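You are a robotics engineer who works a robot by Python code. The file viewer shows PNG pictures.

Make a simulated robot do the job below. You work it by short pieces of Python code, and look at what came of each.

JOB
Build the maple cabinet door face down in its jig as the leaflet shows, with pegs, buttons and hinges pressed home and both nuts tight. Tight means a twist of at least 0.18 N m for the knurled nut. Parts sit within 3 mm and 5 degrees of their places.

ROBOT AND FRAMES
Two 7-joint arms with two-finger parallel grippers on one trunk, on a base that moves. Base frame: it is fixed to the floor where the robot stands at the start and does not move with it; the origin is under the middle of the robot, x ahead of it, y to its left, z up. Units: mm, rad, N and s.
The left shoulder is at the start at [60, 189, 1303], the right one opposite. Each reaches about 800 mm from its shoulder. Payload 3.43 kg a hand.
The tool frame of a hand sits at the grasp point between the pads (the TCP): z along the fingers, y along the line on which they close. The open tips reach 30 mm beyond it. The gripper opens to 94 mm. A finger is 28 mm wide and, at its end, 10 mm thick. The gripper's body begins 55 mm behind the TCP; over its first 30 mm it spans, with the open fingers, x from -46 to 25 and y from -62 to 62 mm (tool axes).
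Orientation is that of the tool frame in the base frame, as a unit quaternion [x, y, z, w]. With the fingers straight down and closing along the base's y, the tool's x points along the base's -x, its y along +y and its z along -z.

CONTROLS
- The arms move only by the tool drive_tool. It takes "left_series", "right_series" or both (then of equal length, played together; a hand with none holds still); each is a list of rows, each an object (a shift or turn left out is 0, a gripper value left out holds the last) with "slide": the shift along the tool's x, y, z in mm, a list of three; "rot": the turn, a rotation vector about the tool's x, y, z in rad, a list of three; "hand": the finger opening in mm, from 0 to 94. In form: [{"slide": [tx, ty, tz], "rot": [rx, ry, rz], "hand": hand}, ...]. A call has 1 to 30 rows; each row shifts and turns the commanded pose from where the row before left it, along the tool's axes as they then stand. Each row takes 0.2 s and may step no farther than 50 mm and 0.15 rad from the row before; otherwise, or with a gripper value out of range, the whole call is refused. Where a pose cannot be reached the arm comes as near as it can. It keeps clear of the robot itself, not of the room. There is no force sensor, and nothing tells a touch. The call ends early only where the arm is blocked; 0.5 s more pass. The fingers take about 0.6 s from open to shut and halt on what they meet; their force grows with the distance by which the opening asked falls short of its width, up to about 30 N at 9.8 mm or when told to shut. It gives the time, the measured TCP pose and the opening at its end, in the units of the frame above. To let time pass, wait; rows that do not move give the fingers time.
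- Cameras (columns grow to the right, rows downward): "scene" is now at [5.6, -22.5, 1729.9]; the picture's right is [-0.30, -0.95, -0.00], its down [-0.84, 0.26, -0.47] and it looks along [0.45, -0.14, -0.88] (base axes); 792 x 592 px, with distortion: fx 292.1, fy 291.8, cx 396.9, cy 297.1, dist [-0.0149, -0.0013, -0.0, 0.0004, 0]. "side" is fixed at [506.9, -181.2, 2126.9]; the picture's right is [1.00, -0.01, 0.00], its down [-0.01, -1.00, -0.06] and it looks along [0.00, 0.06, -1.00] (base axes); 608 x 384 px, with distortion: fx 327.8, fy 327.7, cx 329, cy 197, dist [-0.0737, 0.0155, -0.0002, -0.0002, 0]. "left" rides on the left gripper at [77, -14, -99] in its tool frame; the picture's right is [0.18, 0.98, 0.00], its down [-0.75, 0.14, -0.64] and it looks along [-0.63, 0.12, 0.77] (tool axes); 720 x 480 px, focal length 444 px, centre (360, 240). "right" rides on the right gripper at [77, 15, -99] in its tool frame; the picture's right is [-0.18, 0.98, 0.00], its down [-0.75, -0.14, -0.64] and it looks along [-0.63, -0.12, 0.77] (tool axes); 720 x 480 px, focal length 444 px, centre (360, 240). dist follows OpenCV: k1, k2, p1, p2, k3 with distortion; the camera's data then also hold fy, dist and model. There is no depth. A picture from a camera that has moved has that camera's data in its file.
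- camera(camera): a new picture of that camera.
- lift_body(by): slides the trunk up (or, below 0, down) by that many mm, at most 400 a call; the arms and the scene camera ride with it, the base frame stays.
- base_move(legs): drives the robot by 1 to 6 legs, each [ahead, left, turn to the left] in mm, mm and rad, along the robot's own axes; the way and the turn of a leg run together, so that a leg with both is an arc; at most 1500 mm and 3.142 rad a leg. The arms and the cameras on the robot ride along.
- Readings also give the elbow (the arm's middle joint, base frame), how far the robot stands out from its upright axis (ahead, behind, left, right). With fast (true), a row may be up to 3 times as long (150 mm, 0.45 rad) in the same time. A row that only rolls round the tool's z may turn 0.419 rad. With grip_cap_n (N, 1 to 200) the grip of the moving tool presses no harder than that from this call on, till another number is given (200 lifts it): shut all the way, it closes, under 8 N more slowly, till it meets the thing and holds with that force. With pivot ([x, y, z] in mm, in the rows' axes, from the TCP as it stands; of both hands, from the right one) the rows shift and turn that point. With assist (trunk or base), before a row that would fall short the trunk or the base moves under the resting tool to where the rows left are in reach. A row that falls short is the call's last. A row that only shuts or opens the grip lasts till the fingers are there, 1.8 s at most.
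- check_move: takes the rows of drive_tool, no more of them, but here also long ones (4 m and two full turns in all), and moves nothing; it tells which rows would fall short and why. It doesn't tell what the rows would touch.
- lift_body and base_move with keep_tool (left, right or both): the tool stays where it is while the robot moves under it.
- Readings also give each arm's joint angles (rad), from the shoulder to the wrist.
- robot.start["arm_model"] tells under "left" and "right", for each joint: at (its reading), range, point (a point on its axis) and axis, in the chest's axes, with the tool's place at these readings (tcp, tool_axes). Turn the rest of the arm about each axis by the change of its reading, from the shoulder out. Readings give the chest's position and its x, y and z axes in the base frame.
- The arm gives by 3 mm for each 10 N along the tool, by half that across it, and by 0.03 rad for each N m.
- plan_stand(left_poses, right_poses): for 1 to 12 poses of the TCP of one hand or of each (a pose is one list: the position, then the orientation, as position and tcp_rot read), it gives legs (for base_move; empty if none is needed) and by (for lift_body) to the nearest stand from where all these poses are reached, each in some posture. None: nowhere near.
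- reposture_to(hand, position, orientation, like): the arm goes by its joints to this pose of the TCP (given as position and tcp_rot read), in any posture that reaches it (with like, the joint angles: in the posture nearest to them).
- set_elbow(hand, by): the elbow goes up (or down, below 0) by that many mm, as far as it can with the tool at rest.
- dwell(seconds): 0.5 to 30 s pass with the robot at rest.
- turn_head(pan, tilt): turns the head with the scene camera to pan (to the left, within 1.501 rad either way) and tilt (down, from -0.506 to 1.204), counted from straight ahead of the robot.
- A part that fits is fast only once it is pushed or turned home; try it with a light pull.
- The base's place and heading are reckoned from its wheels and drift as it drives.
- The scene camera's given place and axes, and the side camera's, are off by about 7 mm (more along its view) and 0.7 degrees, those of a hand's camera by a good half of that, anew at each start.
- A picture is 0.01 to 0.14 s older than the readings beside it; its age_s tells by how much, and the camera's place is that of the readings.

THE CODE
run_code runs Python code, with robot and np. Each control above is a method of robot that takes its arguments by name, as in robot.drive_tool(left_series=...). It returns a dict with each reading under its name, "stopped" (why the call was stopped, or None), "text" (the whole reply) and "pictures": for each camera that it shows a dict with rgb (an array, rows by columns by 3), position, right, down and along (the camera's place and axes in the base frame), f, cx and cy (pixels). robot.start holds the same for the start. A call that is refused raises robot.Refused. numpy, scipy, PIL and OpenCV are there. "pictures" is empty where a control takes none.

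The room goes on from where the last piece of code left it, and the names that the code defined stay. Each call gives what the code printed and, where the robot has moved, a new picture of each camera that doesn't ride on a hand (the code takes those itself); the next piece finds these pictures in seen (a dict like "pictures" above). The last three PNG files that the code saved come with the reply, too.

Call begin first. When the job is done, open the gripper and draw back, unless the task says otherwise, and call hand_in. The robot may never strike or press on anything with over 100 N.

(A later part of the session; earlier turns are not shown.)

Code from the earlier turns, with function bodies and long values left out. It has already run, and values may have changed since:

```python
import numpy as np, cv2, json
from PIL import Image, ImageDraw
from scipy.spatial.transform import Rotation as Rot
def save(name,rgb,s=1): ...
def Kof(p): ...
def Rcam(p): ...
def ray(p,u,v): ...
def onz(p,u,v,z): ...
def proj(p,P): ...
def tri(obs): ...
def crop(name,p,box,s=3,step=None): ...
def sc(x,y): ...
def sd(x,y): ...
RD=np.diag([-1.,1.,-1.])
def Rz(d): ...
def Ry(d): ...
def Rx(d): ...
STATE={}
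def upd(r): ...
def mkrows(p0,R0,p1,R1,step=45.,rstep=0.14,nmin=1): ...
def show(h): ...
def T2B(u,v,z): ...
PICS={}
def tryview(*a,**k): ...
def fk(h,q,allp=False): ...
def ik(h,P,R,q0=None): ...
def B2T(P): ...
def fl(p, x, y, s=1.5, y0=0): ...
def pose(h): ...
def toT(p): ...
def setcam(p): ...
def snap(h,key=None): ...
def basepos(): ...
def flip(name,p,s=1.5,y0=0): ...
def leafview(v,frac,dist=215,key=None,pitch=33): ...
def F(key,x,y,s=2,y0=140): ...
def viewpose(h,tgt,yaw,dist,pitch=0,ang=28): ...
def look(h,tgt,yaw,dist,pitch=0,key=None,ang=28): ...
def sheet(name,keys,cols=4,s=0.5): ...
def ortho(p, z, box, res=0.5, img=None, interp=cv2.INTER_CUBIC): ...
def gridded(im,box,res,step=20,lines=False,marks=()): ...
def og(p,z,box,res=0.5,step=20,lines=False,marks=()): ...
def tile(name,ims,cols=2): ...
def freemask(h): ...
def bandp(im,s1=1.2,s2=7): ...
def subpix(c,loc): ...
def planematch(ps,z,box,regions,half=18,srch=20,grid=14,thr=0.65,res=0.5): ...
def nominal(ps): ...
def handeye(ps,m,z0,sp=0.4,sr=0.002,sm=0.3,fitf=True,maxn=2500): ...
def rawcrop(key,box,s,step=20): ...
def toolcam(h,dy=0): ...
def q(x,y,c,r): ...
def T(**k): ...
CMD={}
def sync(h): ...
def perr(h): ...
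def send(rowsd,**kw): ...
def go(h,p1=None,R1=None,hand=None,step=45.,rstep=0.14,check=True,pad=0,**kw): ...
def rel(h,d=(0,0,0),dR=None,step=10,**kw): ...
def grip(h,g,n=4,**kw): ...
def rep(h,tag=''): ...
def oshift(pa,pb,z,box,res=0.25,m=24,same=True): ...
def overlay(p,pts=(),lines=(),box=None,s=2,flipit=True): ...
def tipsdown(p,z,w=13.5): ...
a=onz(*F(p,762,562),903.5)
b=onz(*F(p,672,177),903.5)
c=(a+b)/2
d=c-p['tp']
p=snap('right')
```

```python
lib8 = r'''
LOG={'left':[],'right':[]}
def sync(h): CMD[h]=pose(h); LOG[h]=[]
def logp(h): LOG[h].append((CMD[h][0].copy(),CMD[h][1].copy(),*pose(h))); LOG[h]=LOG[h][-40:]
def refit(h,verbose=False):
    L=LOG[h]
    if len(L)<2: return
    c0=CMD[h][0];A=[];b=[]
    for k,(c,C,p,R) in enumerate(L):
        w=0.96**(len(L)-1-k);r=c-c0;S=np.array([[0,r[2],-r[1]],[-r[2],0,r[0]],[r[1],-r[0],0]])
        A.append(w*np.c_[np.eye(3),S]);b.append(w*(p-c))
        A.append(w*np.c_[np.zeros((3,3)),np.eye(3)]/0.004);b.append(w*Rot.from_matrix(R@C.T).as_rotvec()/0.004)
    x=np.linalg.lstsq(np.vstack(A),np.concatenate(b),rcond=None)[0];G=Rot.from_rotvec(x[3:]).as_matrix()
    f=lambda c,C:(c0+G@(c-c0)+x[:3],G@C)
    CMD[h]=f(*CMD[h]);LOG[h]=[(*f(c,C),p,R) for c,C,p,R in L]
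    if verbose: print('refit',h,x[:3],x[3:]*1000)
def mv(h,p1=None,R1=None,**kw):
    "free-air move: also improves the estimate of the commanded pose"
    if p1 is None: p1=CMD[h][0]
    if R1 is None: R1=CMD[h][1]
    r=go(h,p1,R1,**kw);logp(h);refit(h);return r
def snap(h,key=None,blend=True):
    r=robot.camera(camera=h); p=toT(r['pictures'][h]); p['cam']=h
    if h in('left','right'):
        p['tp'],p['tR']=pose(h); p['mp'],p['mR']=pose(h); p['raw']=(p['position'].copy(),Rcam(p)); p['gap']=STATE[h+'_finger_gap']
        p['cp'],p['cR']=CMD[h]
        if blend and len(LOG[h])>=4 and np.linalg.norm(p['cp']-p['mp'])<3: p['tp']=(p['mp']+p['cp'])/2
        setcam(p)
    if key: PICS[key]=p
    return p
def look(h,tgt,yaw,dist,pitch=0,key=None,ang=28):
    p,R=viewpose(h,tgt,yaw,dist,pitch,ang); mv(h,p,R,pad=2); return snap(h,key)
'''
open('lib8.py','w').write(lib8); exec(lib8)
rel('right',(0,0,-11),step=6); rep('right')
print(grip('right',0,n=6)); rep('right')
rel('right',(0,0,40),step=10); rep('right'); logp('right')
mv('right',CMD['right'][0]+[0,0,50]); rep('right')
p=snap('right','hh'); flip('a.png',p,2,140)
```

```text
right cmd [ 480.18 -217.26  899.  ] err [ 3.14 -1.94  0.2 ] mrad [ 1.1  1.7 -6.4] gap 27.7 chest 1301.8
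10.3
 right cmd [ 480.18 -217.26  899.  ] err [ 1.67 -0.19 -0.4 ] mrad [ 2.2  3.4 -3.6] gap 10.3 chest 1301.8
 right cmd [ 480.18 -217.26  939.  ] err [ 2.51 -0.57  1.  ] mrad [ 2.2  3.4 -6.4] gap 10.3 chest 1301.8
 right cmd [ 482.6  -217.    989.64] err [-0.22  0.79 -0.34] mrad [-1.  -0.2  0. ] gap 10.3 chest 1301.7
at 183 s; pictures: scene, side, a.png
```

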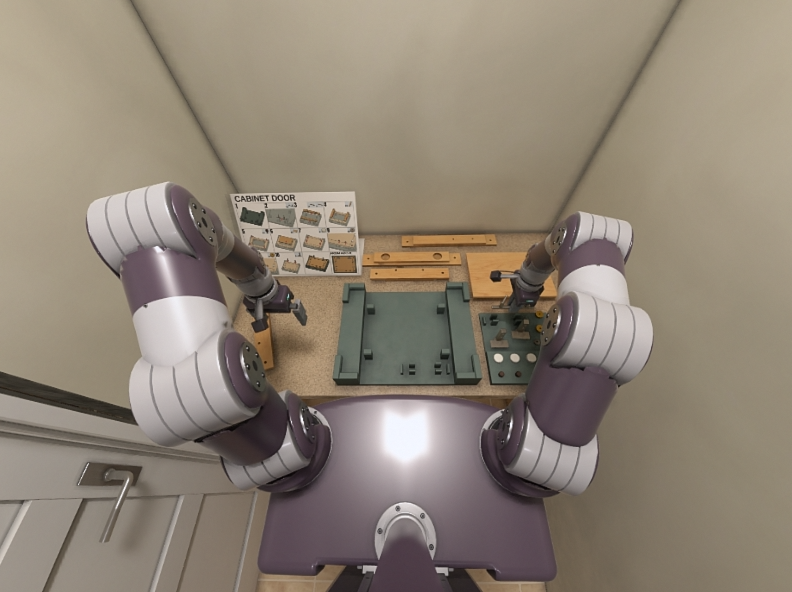

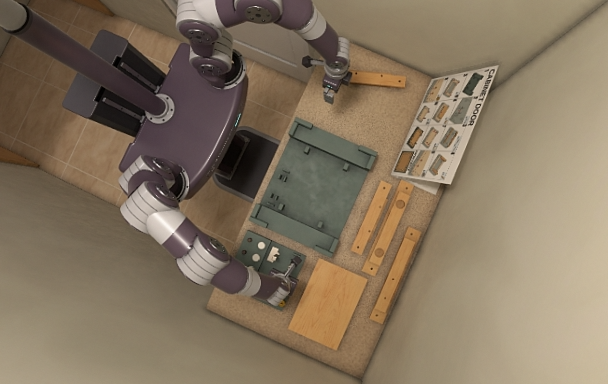

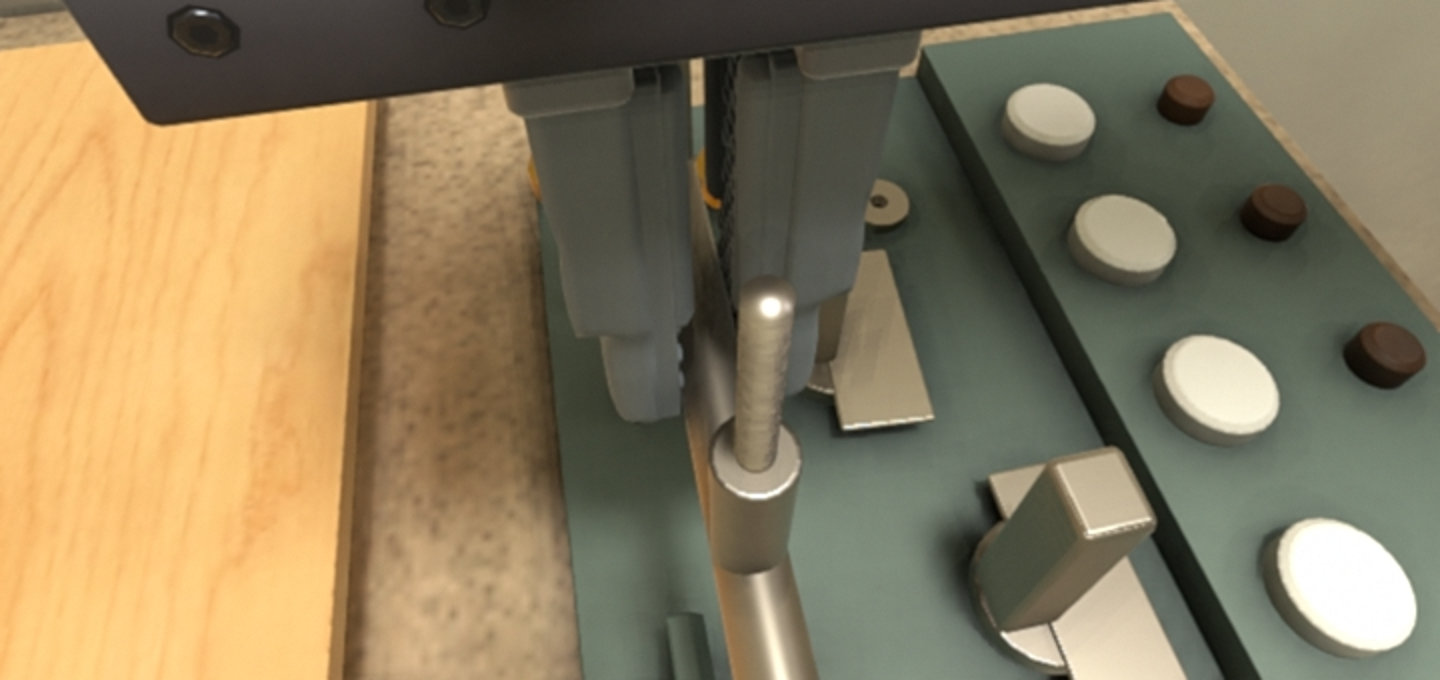

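```python
def intool(p,x,y,zt,s=2,y0=140):
    _,u,v=F(p,x,y,s,y0); return onz(toolcam(p['cam']),u,v,zt)
print('near post',intool(p,756,457,-4.5),'stud tip',intool(p,768,300,-37.5))
mv('right',[400,-100,990],Rz(-90)@RD); mv('right',[313.6,55,990]); rep('right')
mv('right',[313.6,55,950],step=15,pad=2); rep('right'); p=snap('right','hp1')
cr=[[[299.9,8.1,905.5],[299.9,25,905.5]],[[327.2,8.1,905.5],[327.2,25,905.5]],[[299.9,85,905.5],[299.9,101.6,905.5]],[[327.2,85,905.5],[327.2,101.6,905.5]]]
save('a.png',overlay(p,lines=cr,box=(0,0,720,340)))
```

```text
near post [38.97  0.27 -4.5 ] stud tip [ 39.04   0.39 -37.5 ]
 right cmd [313.67  54.31 989.45] err [ 0.63 -1.54 -0.85] mrad [0.4 1.4 1. ] gap 10.3 chest 1296.2
 right cmd [313.81  55.27 949.62] err [ 0.51  0.81 -1.02] mrad [0.8 1.4 1.3] gap 10.3 chest 1296.2
at 187 s; pictures: scene, side, a.png
```

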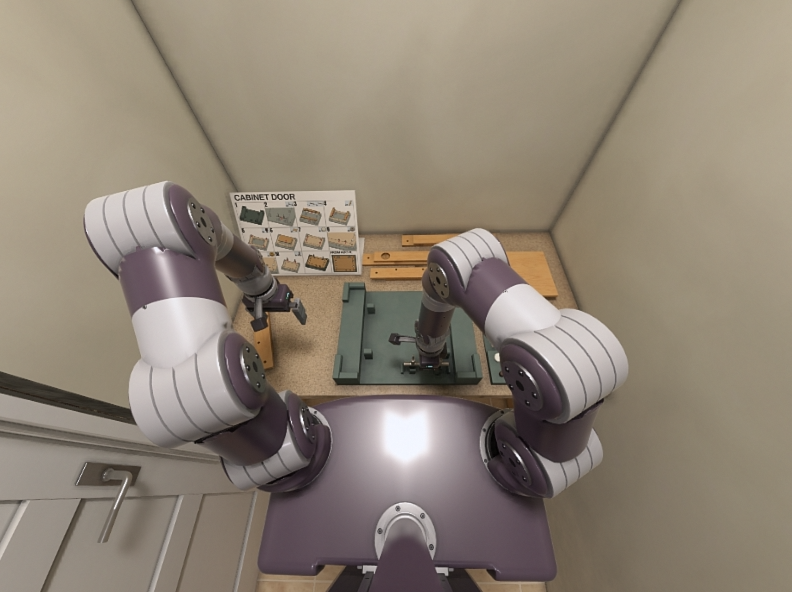

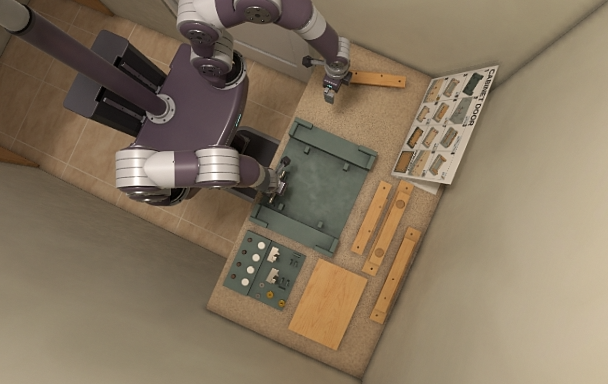

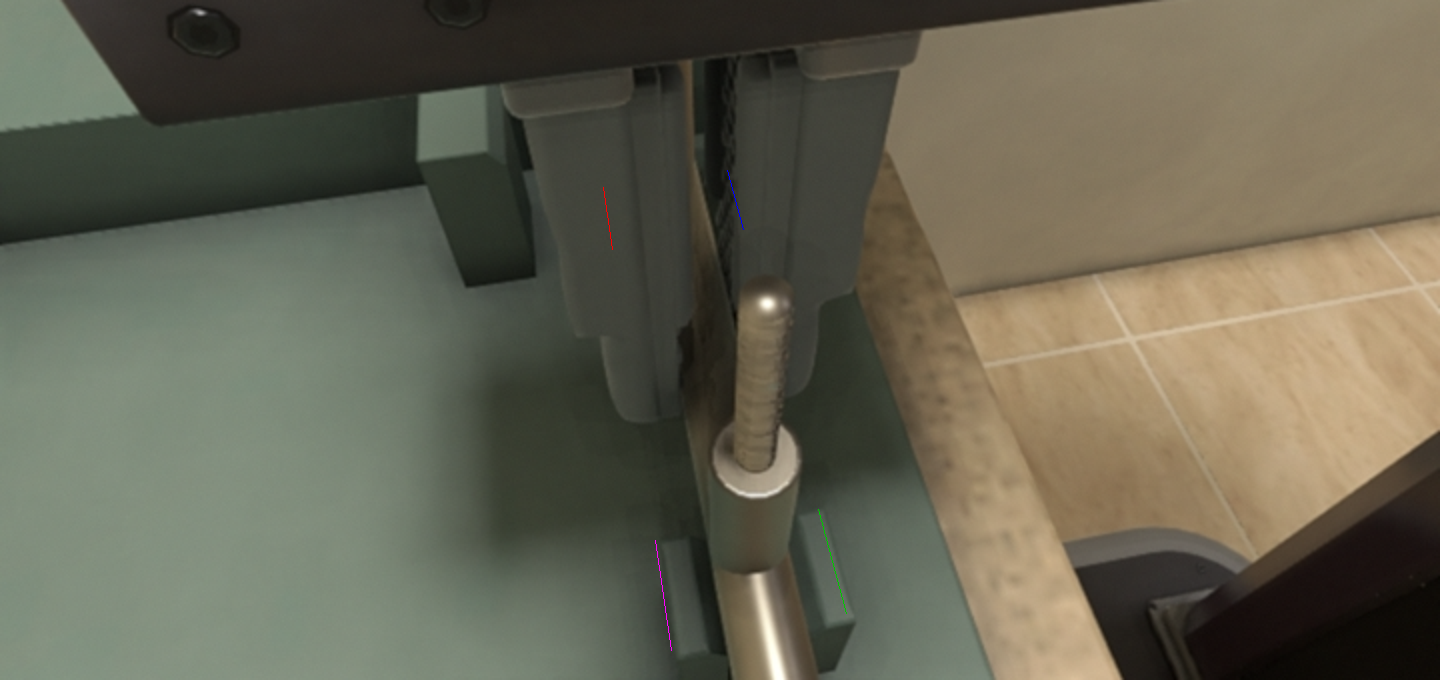

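```python
c4=np.array([onz(*F(p,*xy),905.5) for xy in[(820,511),(855,618),(655,542),(672,658)]]); print(c4,c4.mean(0))
post=p['tp']+p['tR']@np.array([39,0.27,-4.5]); print(post)
d=c4.mean(0)-post; d[2]=0; print(d)
rel('right',d); rel('right',(0,0,-25),step=8); rep('right'); p=snap('right'); flip('a.png',p,2,140)
rel('right',(0,0,-12),step=5); rep('right'); 
rel('right',(0,0,-7),step=4); rep('right'); p=snap('right'); flip('b.png',p,2,140)
```

```text
[[299.55  85.54 905.5 ]
 [298.62 102.61 905.5 ]
 [327.14  85.37 905.5 ]
 [327.13 102.79 905.5 ]] [313.11  94.08 905.5 ]
[314.2   94.68 953.54]
[-1.09 -0.6   0.  ]
 right cmd [312.72  54.66 924.62] err [-1.64  0.58  0.08] mrad [0.8 1.4 1.3] gap 10.3 chest 1296.2
 right cmd [312.72  54.66 912.62] err [0.43 0.87 0.08] mrad [-0.3 -0.2  1.3] gap 10.3 chest 1297.0
 right cmd [312.72  54.66 905.62] err [0.42 0.65 0.98] mrad [ 3.1 -2.4  1.3] gap 10.3 chest 1297.2
at 190 s; pictures: scene, side, a.png, b.png
```

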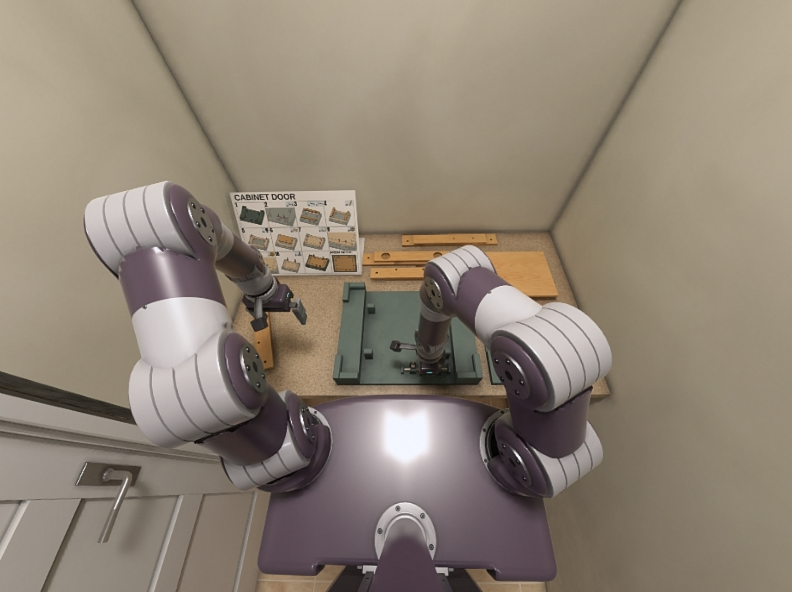

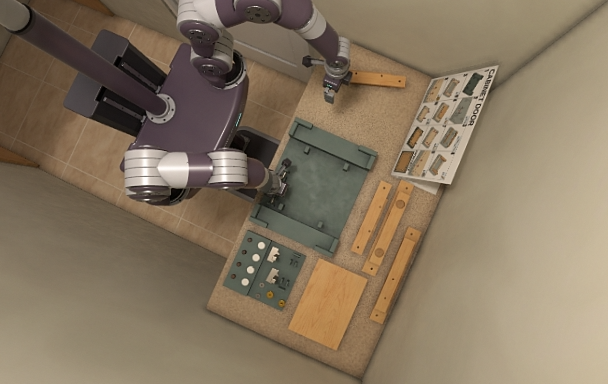

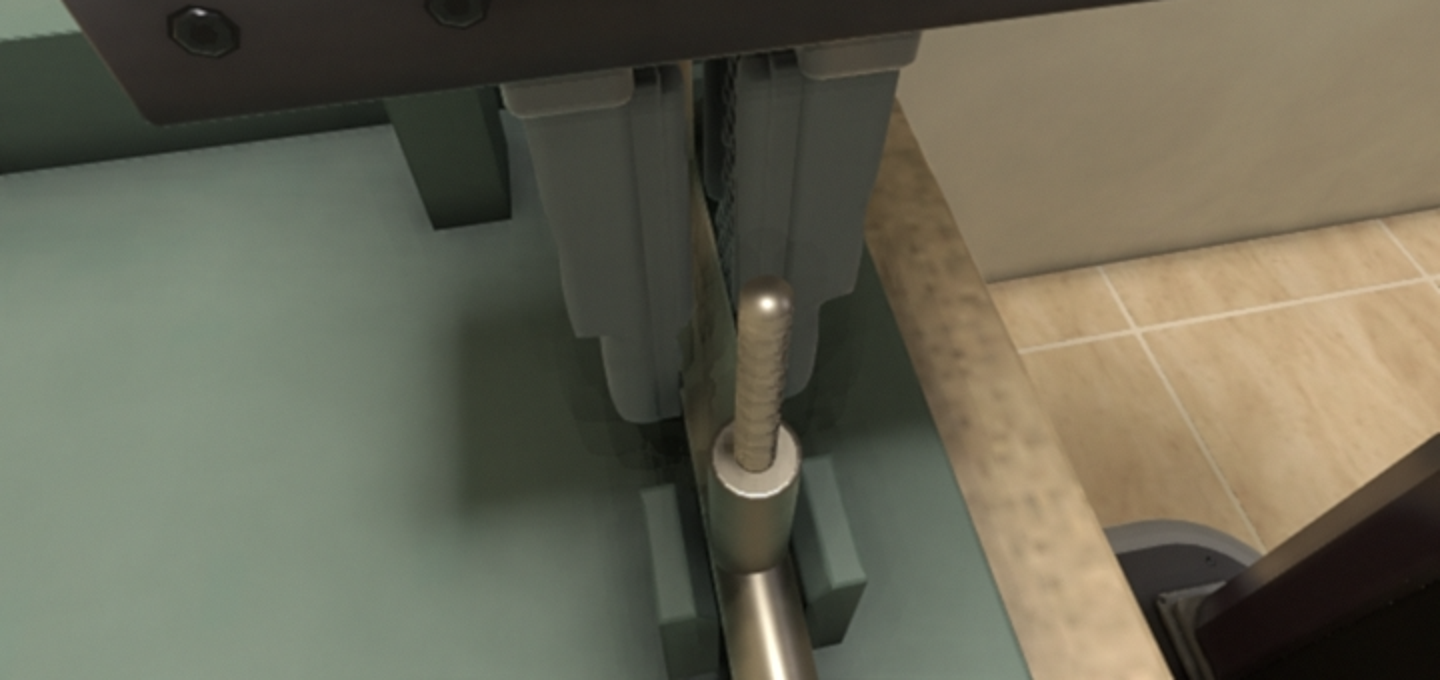

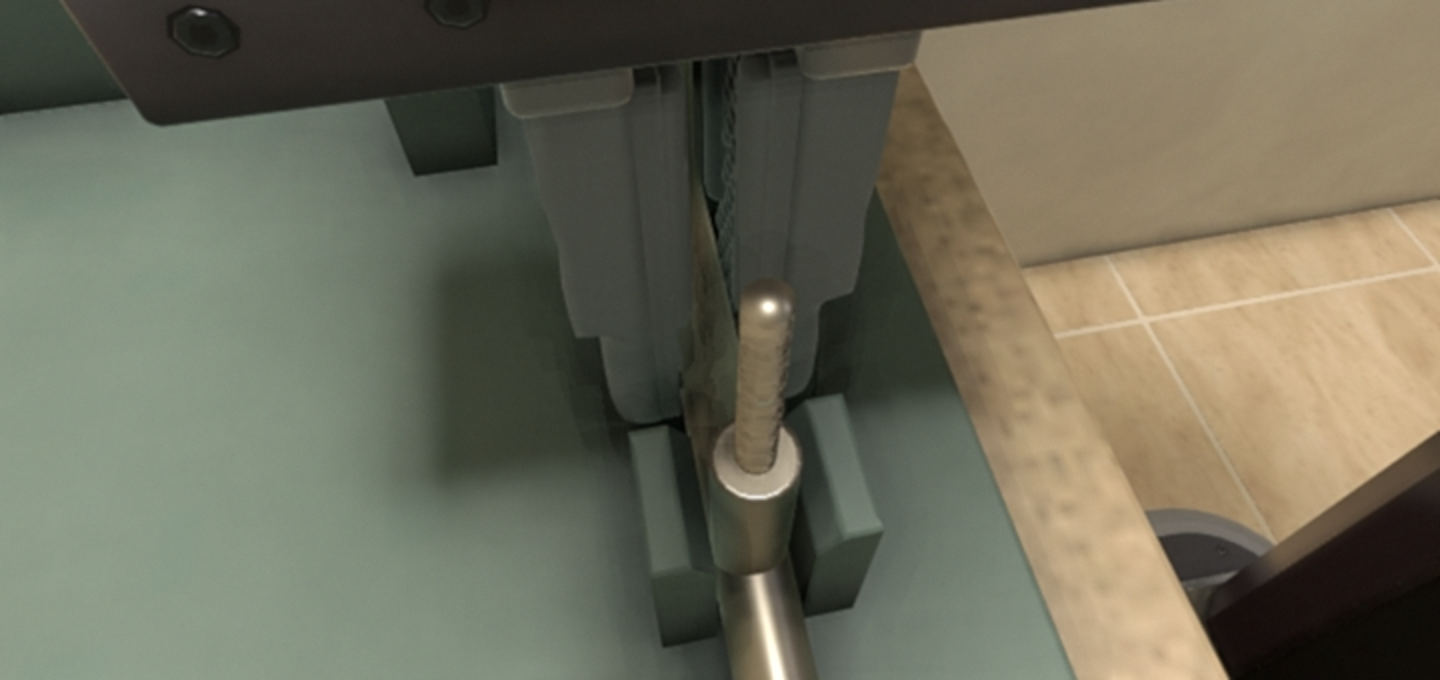

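```python
rel('right',(0,0,-1)); rep('right')
send({'right':[{'hand':g} for g in (8,11,14,18,24,30)]+[{}]}); rep('right')
rel('right',(0,0,85),step=20); grip('right',94)
p=look('right',(313,55,920),-90,215,key='s1'); flip('a.png',p,2,140)
p=look('right',(313,55,920),0,215,key='s2'); flip('b.png',p,2,140)
p=look('right',(313,55,920),70,215,key='s3'); flip('c.png',p,2,140); rep('right')
```

```text
right cmd [312.72  54.66 904.62] err [0.38 0.74 1.98] mrad [ 2.  -4.1  1.3] gap 10.3 chest 1297.2
 right cmd [312.72  54.66 904.62] err [0.28 0.47 1.28] mrad [ 0.9 -5.8 -1.5] gap 29.8 chest 1297.0
 right cmd [ 302.92   35.01 1010.67] err [-0.16  1.   -0.67] mrad [-2.3 -0.1  2.1] gap 94.1 chest 1296.1
at 202 s; pictures: scene, side, a.png, b.png, c.png
```

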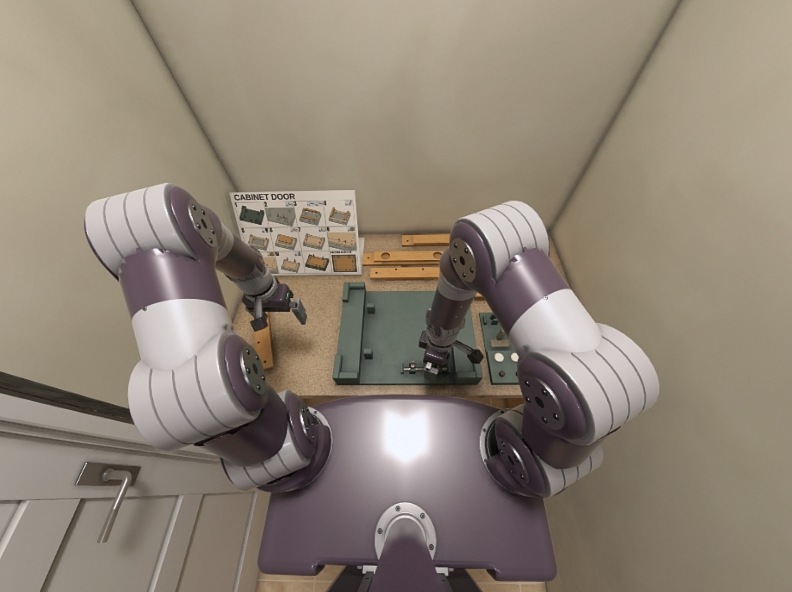

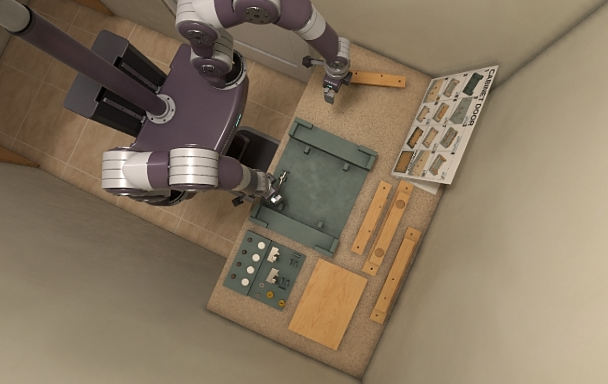

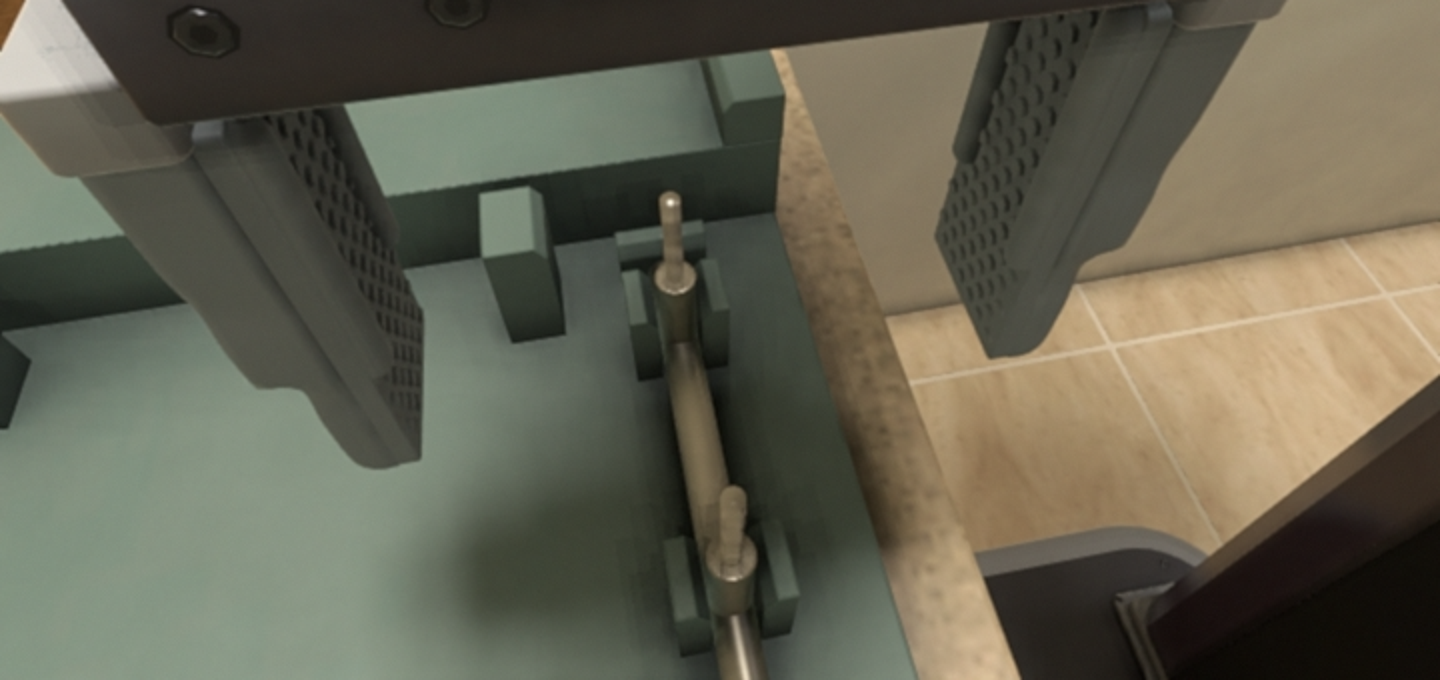

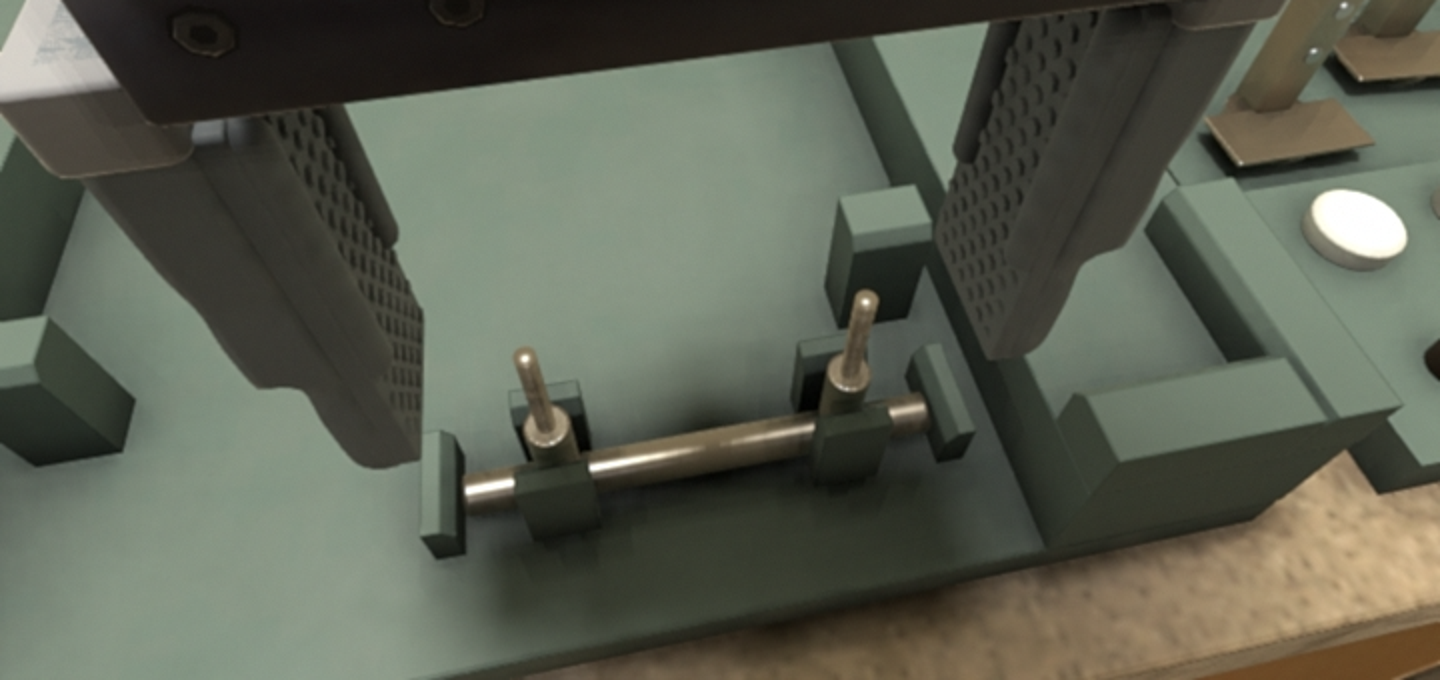

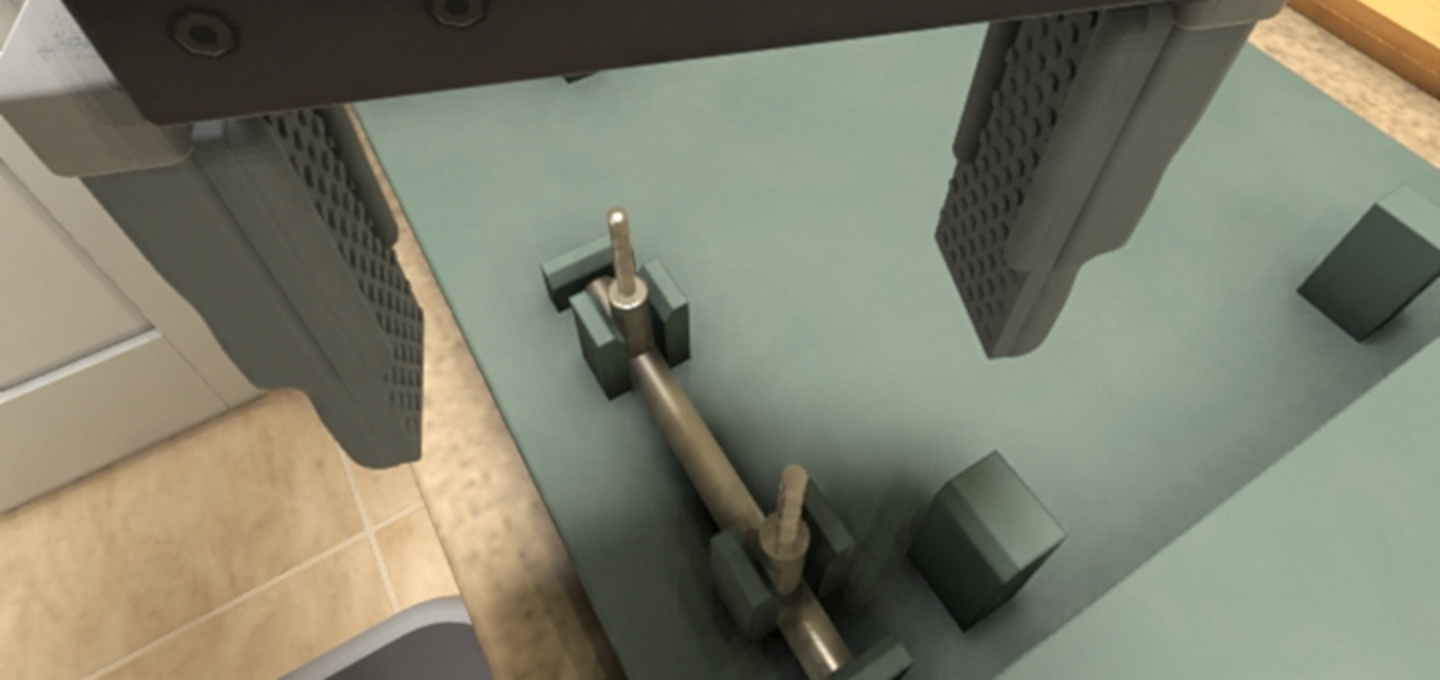

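```python
T(studL=[F('s1',732,499),F('s2',526,358),F('s3',617,218)],studR=[F('s1',670,202),F('s2',865,301),F('s3',794,477)],
  postL=[F('s1',731,557),F('s2',547,425),F('s3',628,292)],postR=[F('s1',675,277),F('s2',848,372),F('s3',785,536)],
  bedcorner=[F('s1',723,146),F('s2',1058,422)],wall_in_top=[F('s1',734,104),F('s2',1082,397)],wall_out_top=[F('s1',784,96),F('s2',1120,462)])
p=look('right',(330,-50,915),10,260,key='jA1');p=look('right',(330,-50,915),-70,260,key='jA2')
p=look('right',(570,-30,915),10,260,key='jB1');p=look('right',(570,-30,915),-50,260,key='jB2')
mv('right',[400,-200,1080],RD)
mv('left',[380,400,1080],RD)
p=look('left',(330,270,915),-10,260,key='jC1');p=look('left',(330,270,915),70,260,key='jC2')
p=look('left',(570,260,915),-10,260,key='jD1');p=look('left',(570,260,915),50,260,key='jD2')
mv('left',[400,400,1080],RD)
ims=[]
for k,box in dict(jA=(260,400,-110,30),jB=(500,640,-110,30),jC=(260,400,190,330),jD=(500,640,190,330)).items():
    for j in '12': ims.append(og(k+j,929.5,box,0.4,20))
tile('a.png',ims,4)
ims=[]
for k,box in dict(jA=(260,400,-110,30),jB=(500,640,-110,30),jC=(260,400,190,330),jD=(500,640,190,330)).items():
    for j in '12': ims.append(og(k+j,910,box,0.4,20))
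tile('b.png',ims,4)
```

```text
studL [312.79  92.67 942.69] [0.49, 0.72, 0.64]
studR [312.8   16.1  942.99] [0.51, 0.81, 0.49]
postL [312.95  92.92 909.72] [0.49, 0.81, 0.45]
postR [312.86  15.93 910.  ] [0.37, 0.61, 0.33]
bedcorner [290.01 -32.02 908.38] [0.5, 0.5]
wall_in_top [287.06 -30.39 927.76] [0.49, 0.49]
wall_out_top [271.27 -32.02 926.7 ] [0.56, 0.56]
at 225 s; pictures: scene, side, a.png, b.png
```

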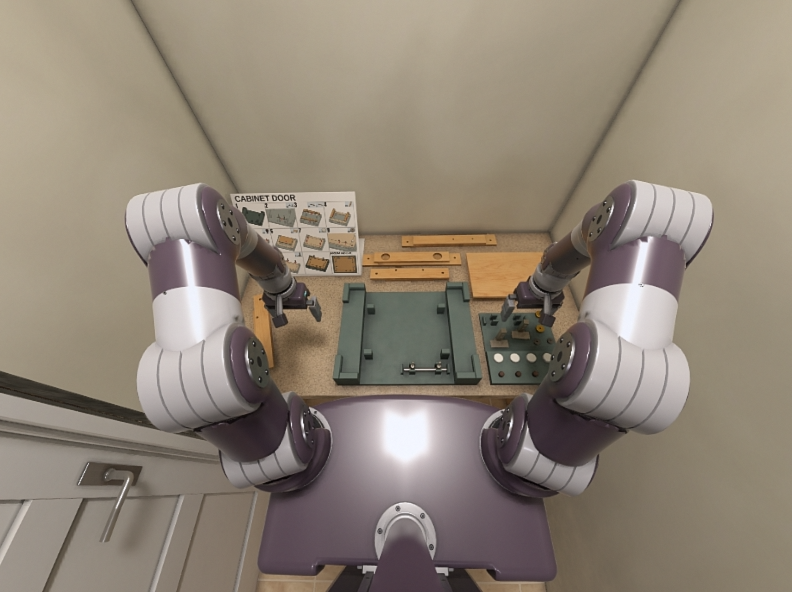

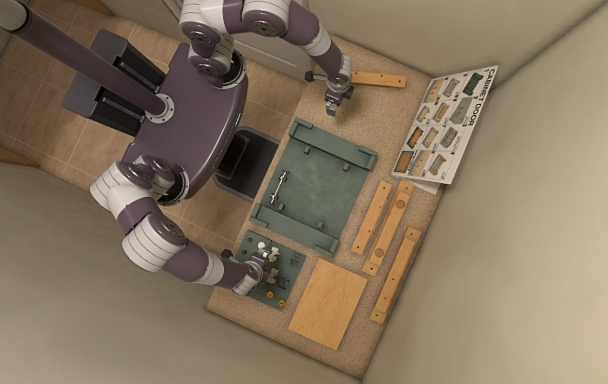

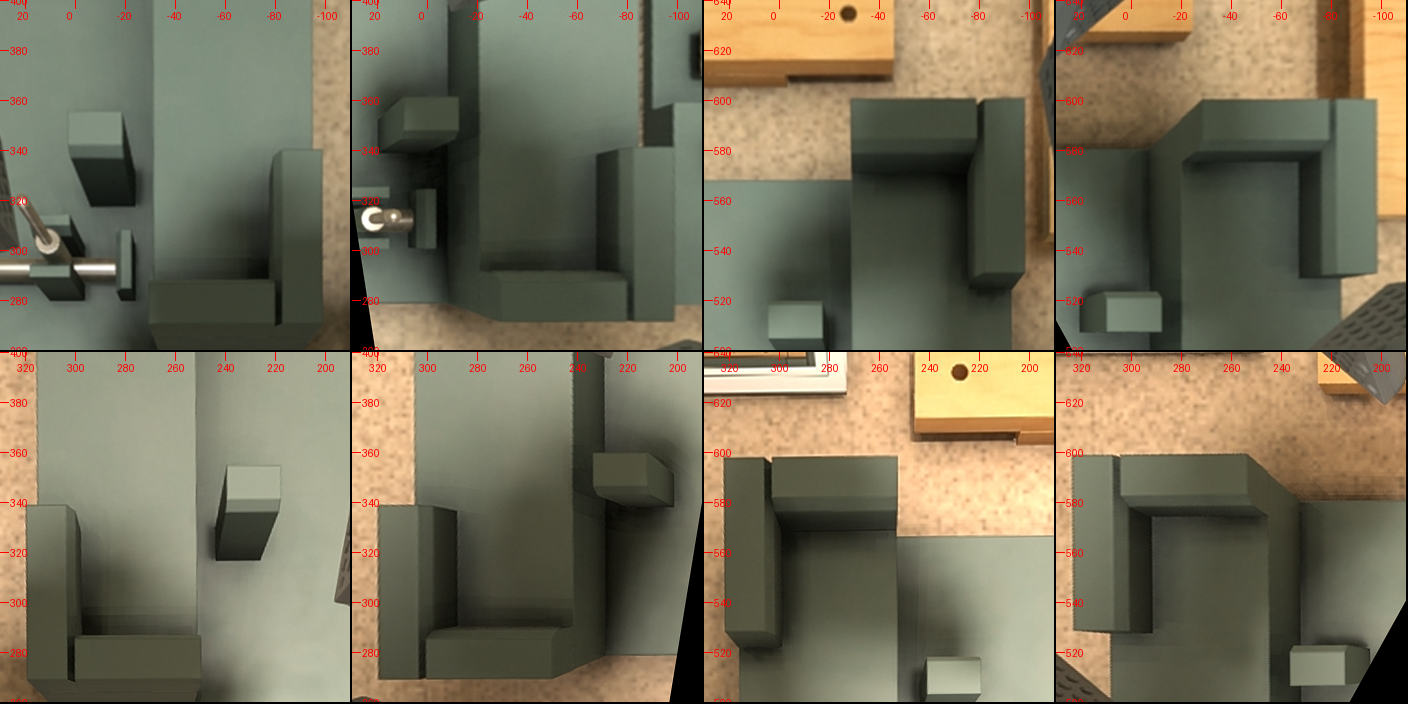

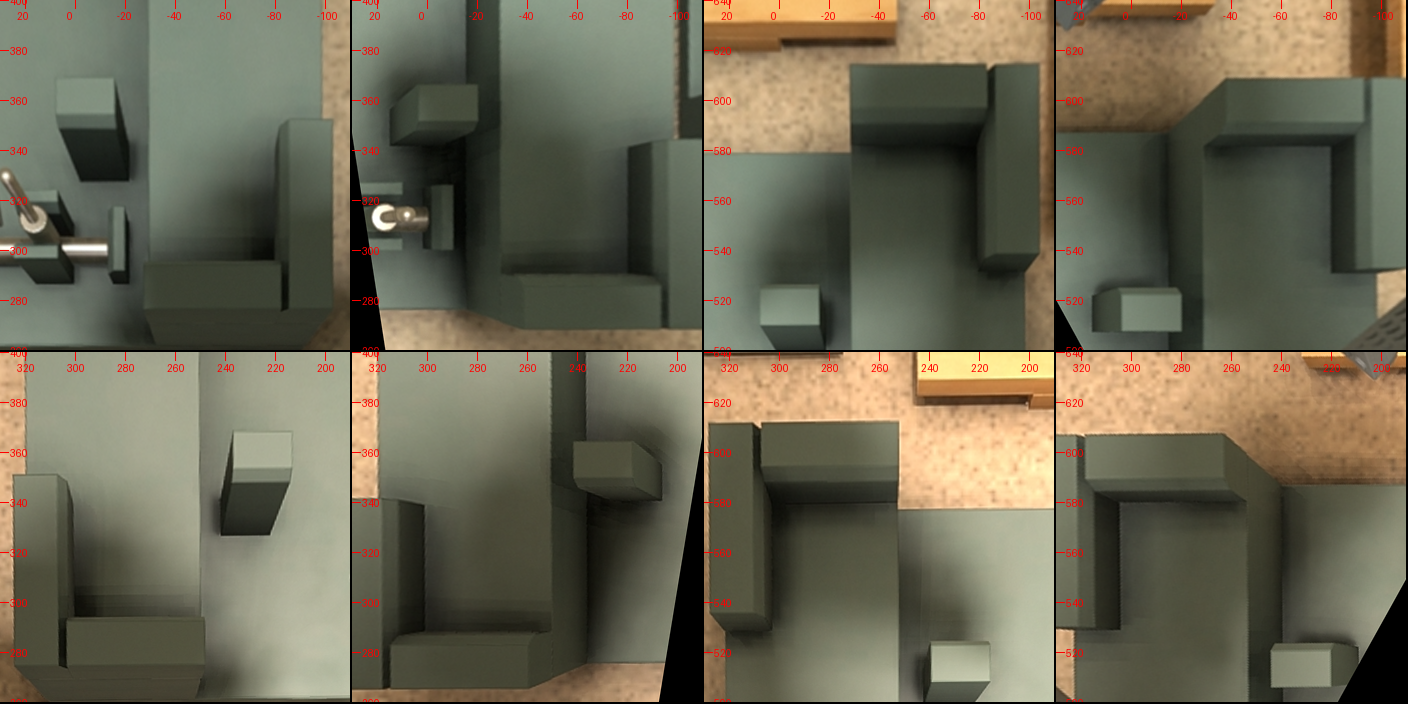

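```python
JC=np.array([434.75,111.3]);JY=0.3
def J(x,y,z): return np.r_[JC,0]+Rz(JY)@np.array([x,y,z],float)
tile('a.png',[og('fR1',877,(640,920,-290,130),0.6,20),og('fL1',877,(620,900,-60,360),0.6,20)],2)
for dz in(-400,-370,-330,-300):
    print(dz,[ (x,round(ik('right',np.array([x,-170,dz]),Rz(-90)@RD)[1],1)) for x in (590,600,610,620,630,640)])
```

```text
-400 [(590, np.float64(0.0)), (600, np.float64(0.0)), (610, np.float64(0.0)), (620, np.float64(3.8)), (630, np.float64(9.7)), (640, np.float64(15.7))]
-370 [(590, np.float64(0.0)), (600, np.float64(0.0)), (610, np.float64(0.0)), (620, np.float64(1.1)), (630, np.float64(6.6)), (640, np.float64(12.2))]
-330 [(590, np.float64(0.0)), (600, np.float64(0.0)), (610, np.float64(0.0)), (620, np.float64(0.2)), (630, np.float64(5.3)), (640, np.float64(10.5))]
-300 [(590, np.float64(0.0)), (600, np.float64(0.0)), (610, np.float64(0.0)), (620, np.float64(1.1)), (630, np.float64(6.0)), (640, np.float64(11.0))]
at 225 s; pictures: a.png
```

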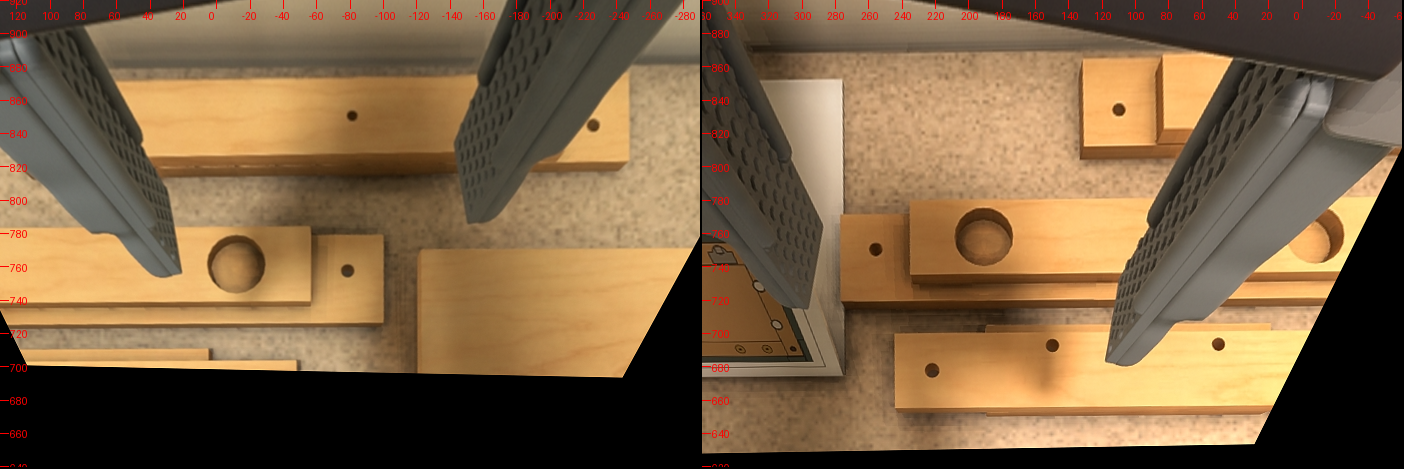

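```python
def bmove(a,l=0.,t=0.):
    c0=np.array(STATE['chest position'],float);A0=np.array(STATE['chest axes'],float)
    r=upd(robot.base_move(legs=[[float(a),float(l),float(t)]])); print('base',r['stopped'],basepos())
    sync('left');sync('right');return r
bmove(220)
p=look('left',(750,230,870),-10,250,key='k1'); flip('a.png',p,2,140)
p=look('left',(750,230,870),70,250,key='k2'); flip('b.png',p,2,140); show('left')
mv('left',[560,380,1080],RD)
p=look('right',(770,30,870),10,260,key='k3'); flip('c.png',p,2,140); show('right')
```

```text
base None (array([230.73, 110.75]), np.float64(-0.4528472062431419))
left p [741.55 192.15 991.5 ] z [-0.003, 0.003, -1.0] y [-0.941, 0.338, 0.004] gap 94.0 q [-0.23, 0.846, 0.541, 1.159, -0.003, 0.599, 1.468] elb [611.1, -21.3, 1402.4] chest z 1301.9
right p [ 725.09   30.04 1002.8 ] z [-0.004, -0.001, -1.0] y [-0.172, 0.985, -0.001] gap 94.1 q [-0.244, 0.782, 0.559, 1.236, 0.0, 0.567, 0.061] elb [495.8, -241.6, 1415.0] chest z 1302.0
at 237 s; pictures: scene, side, a.png, b.png, c.png
```

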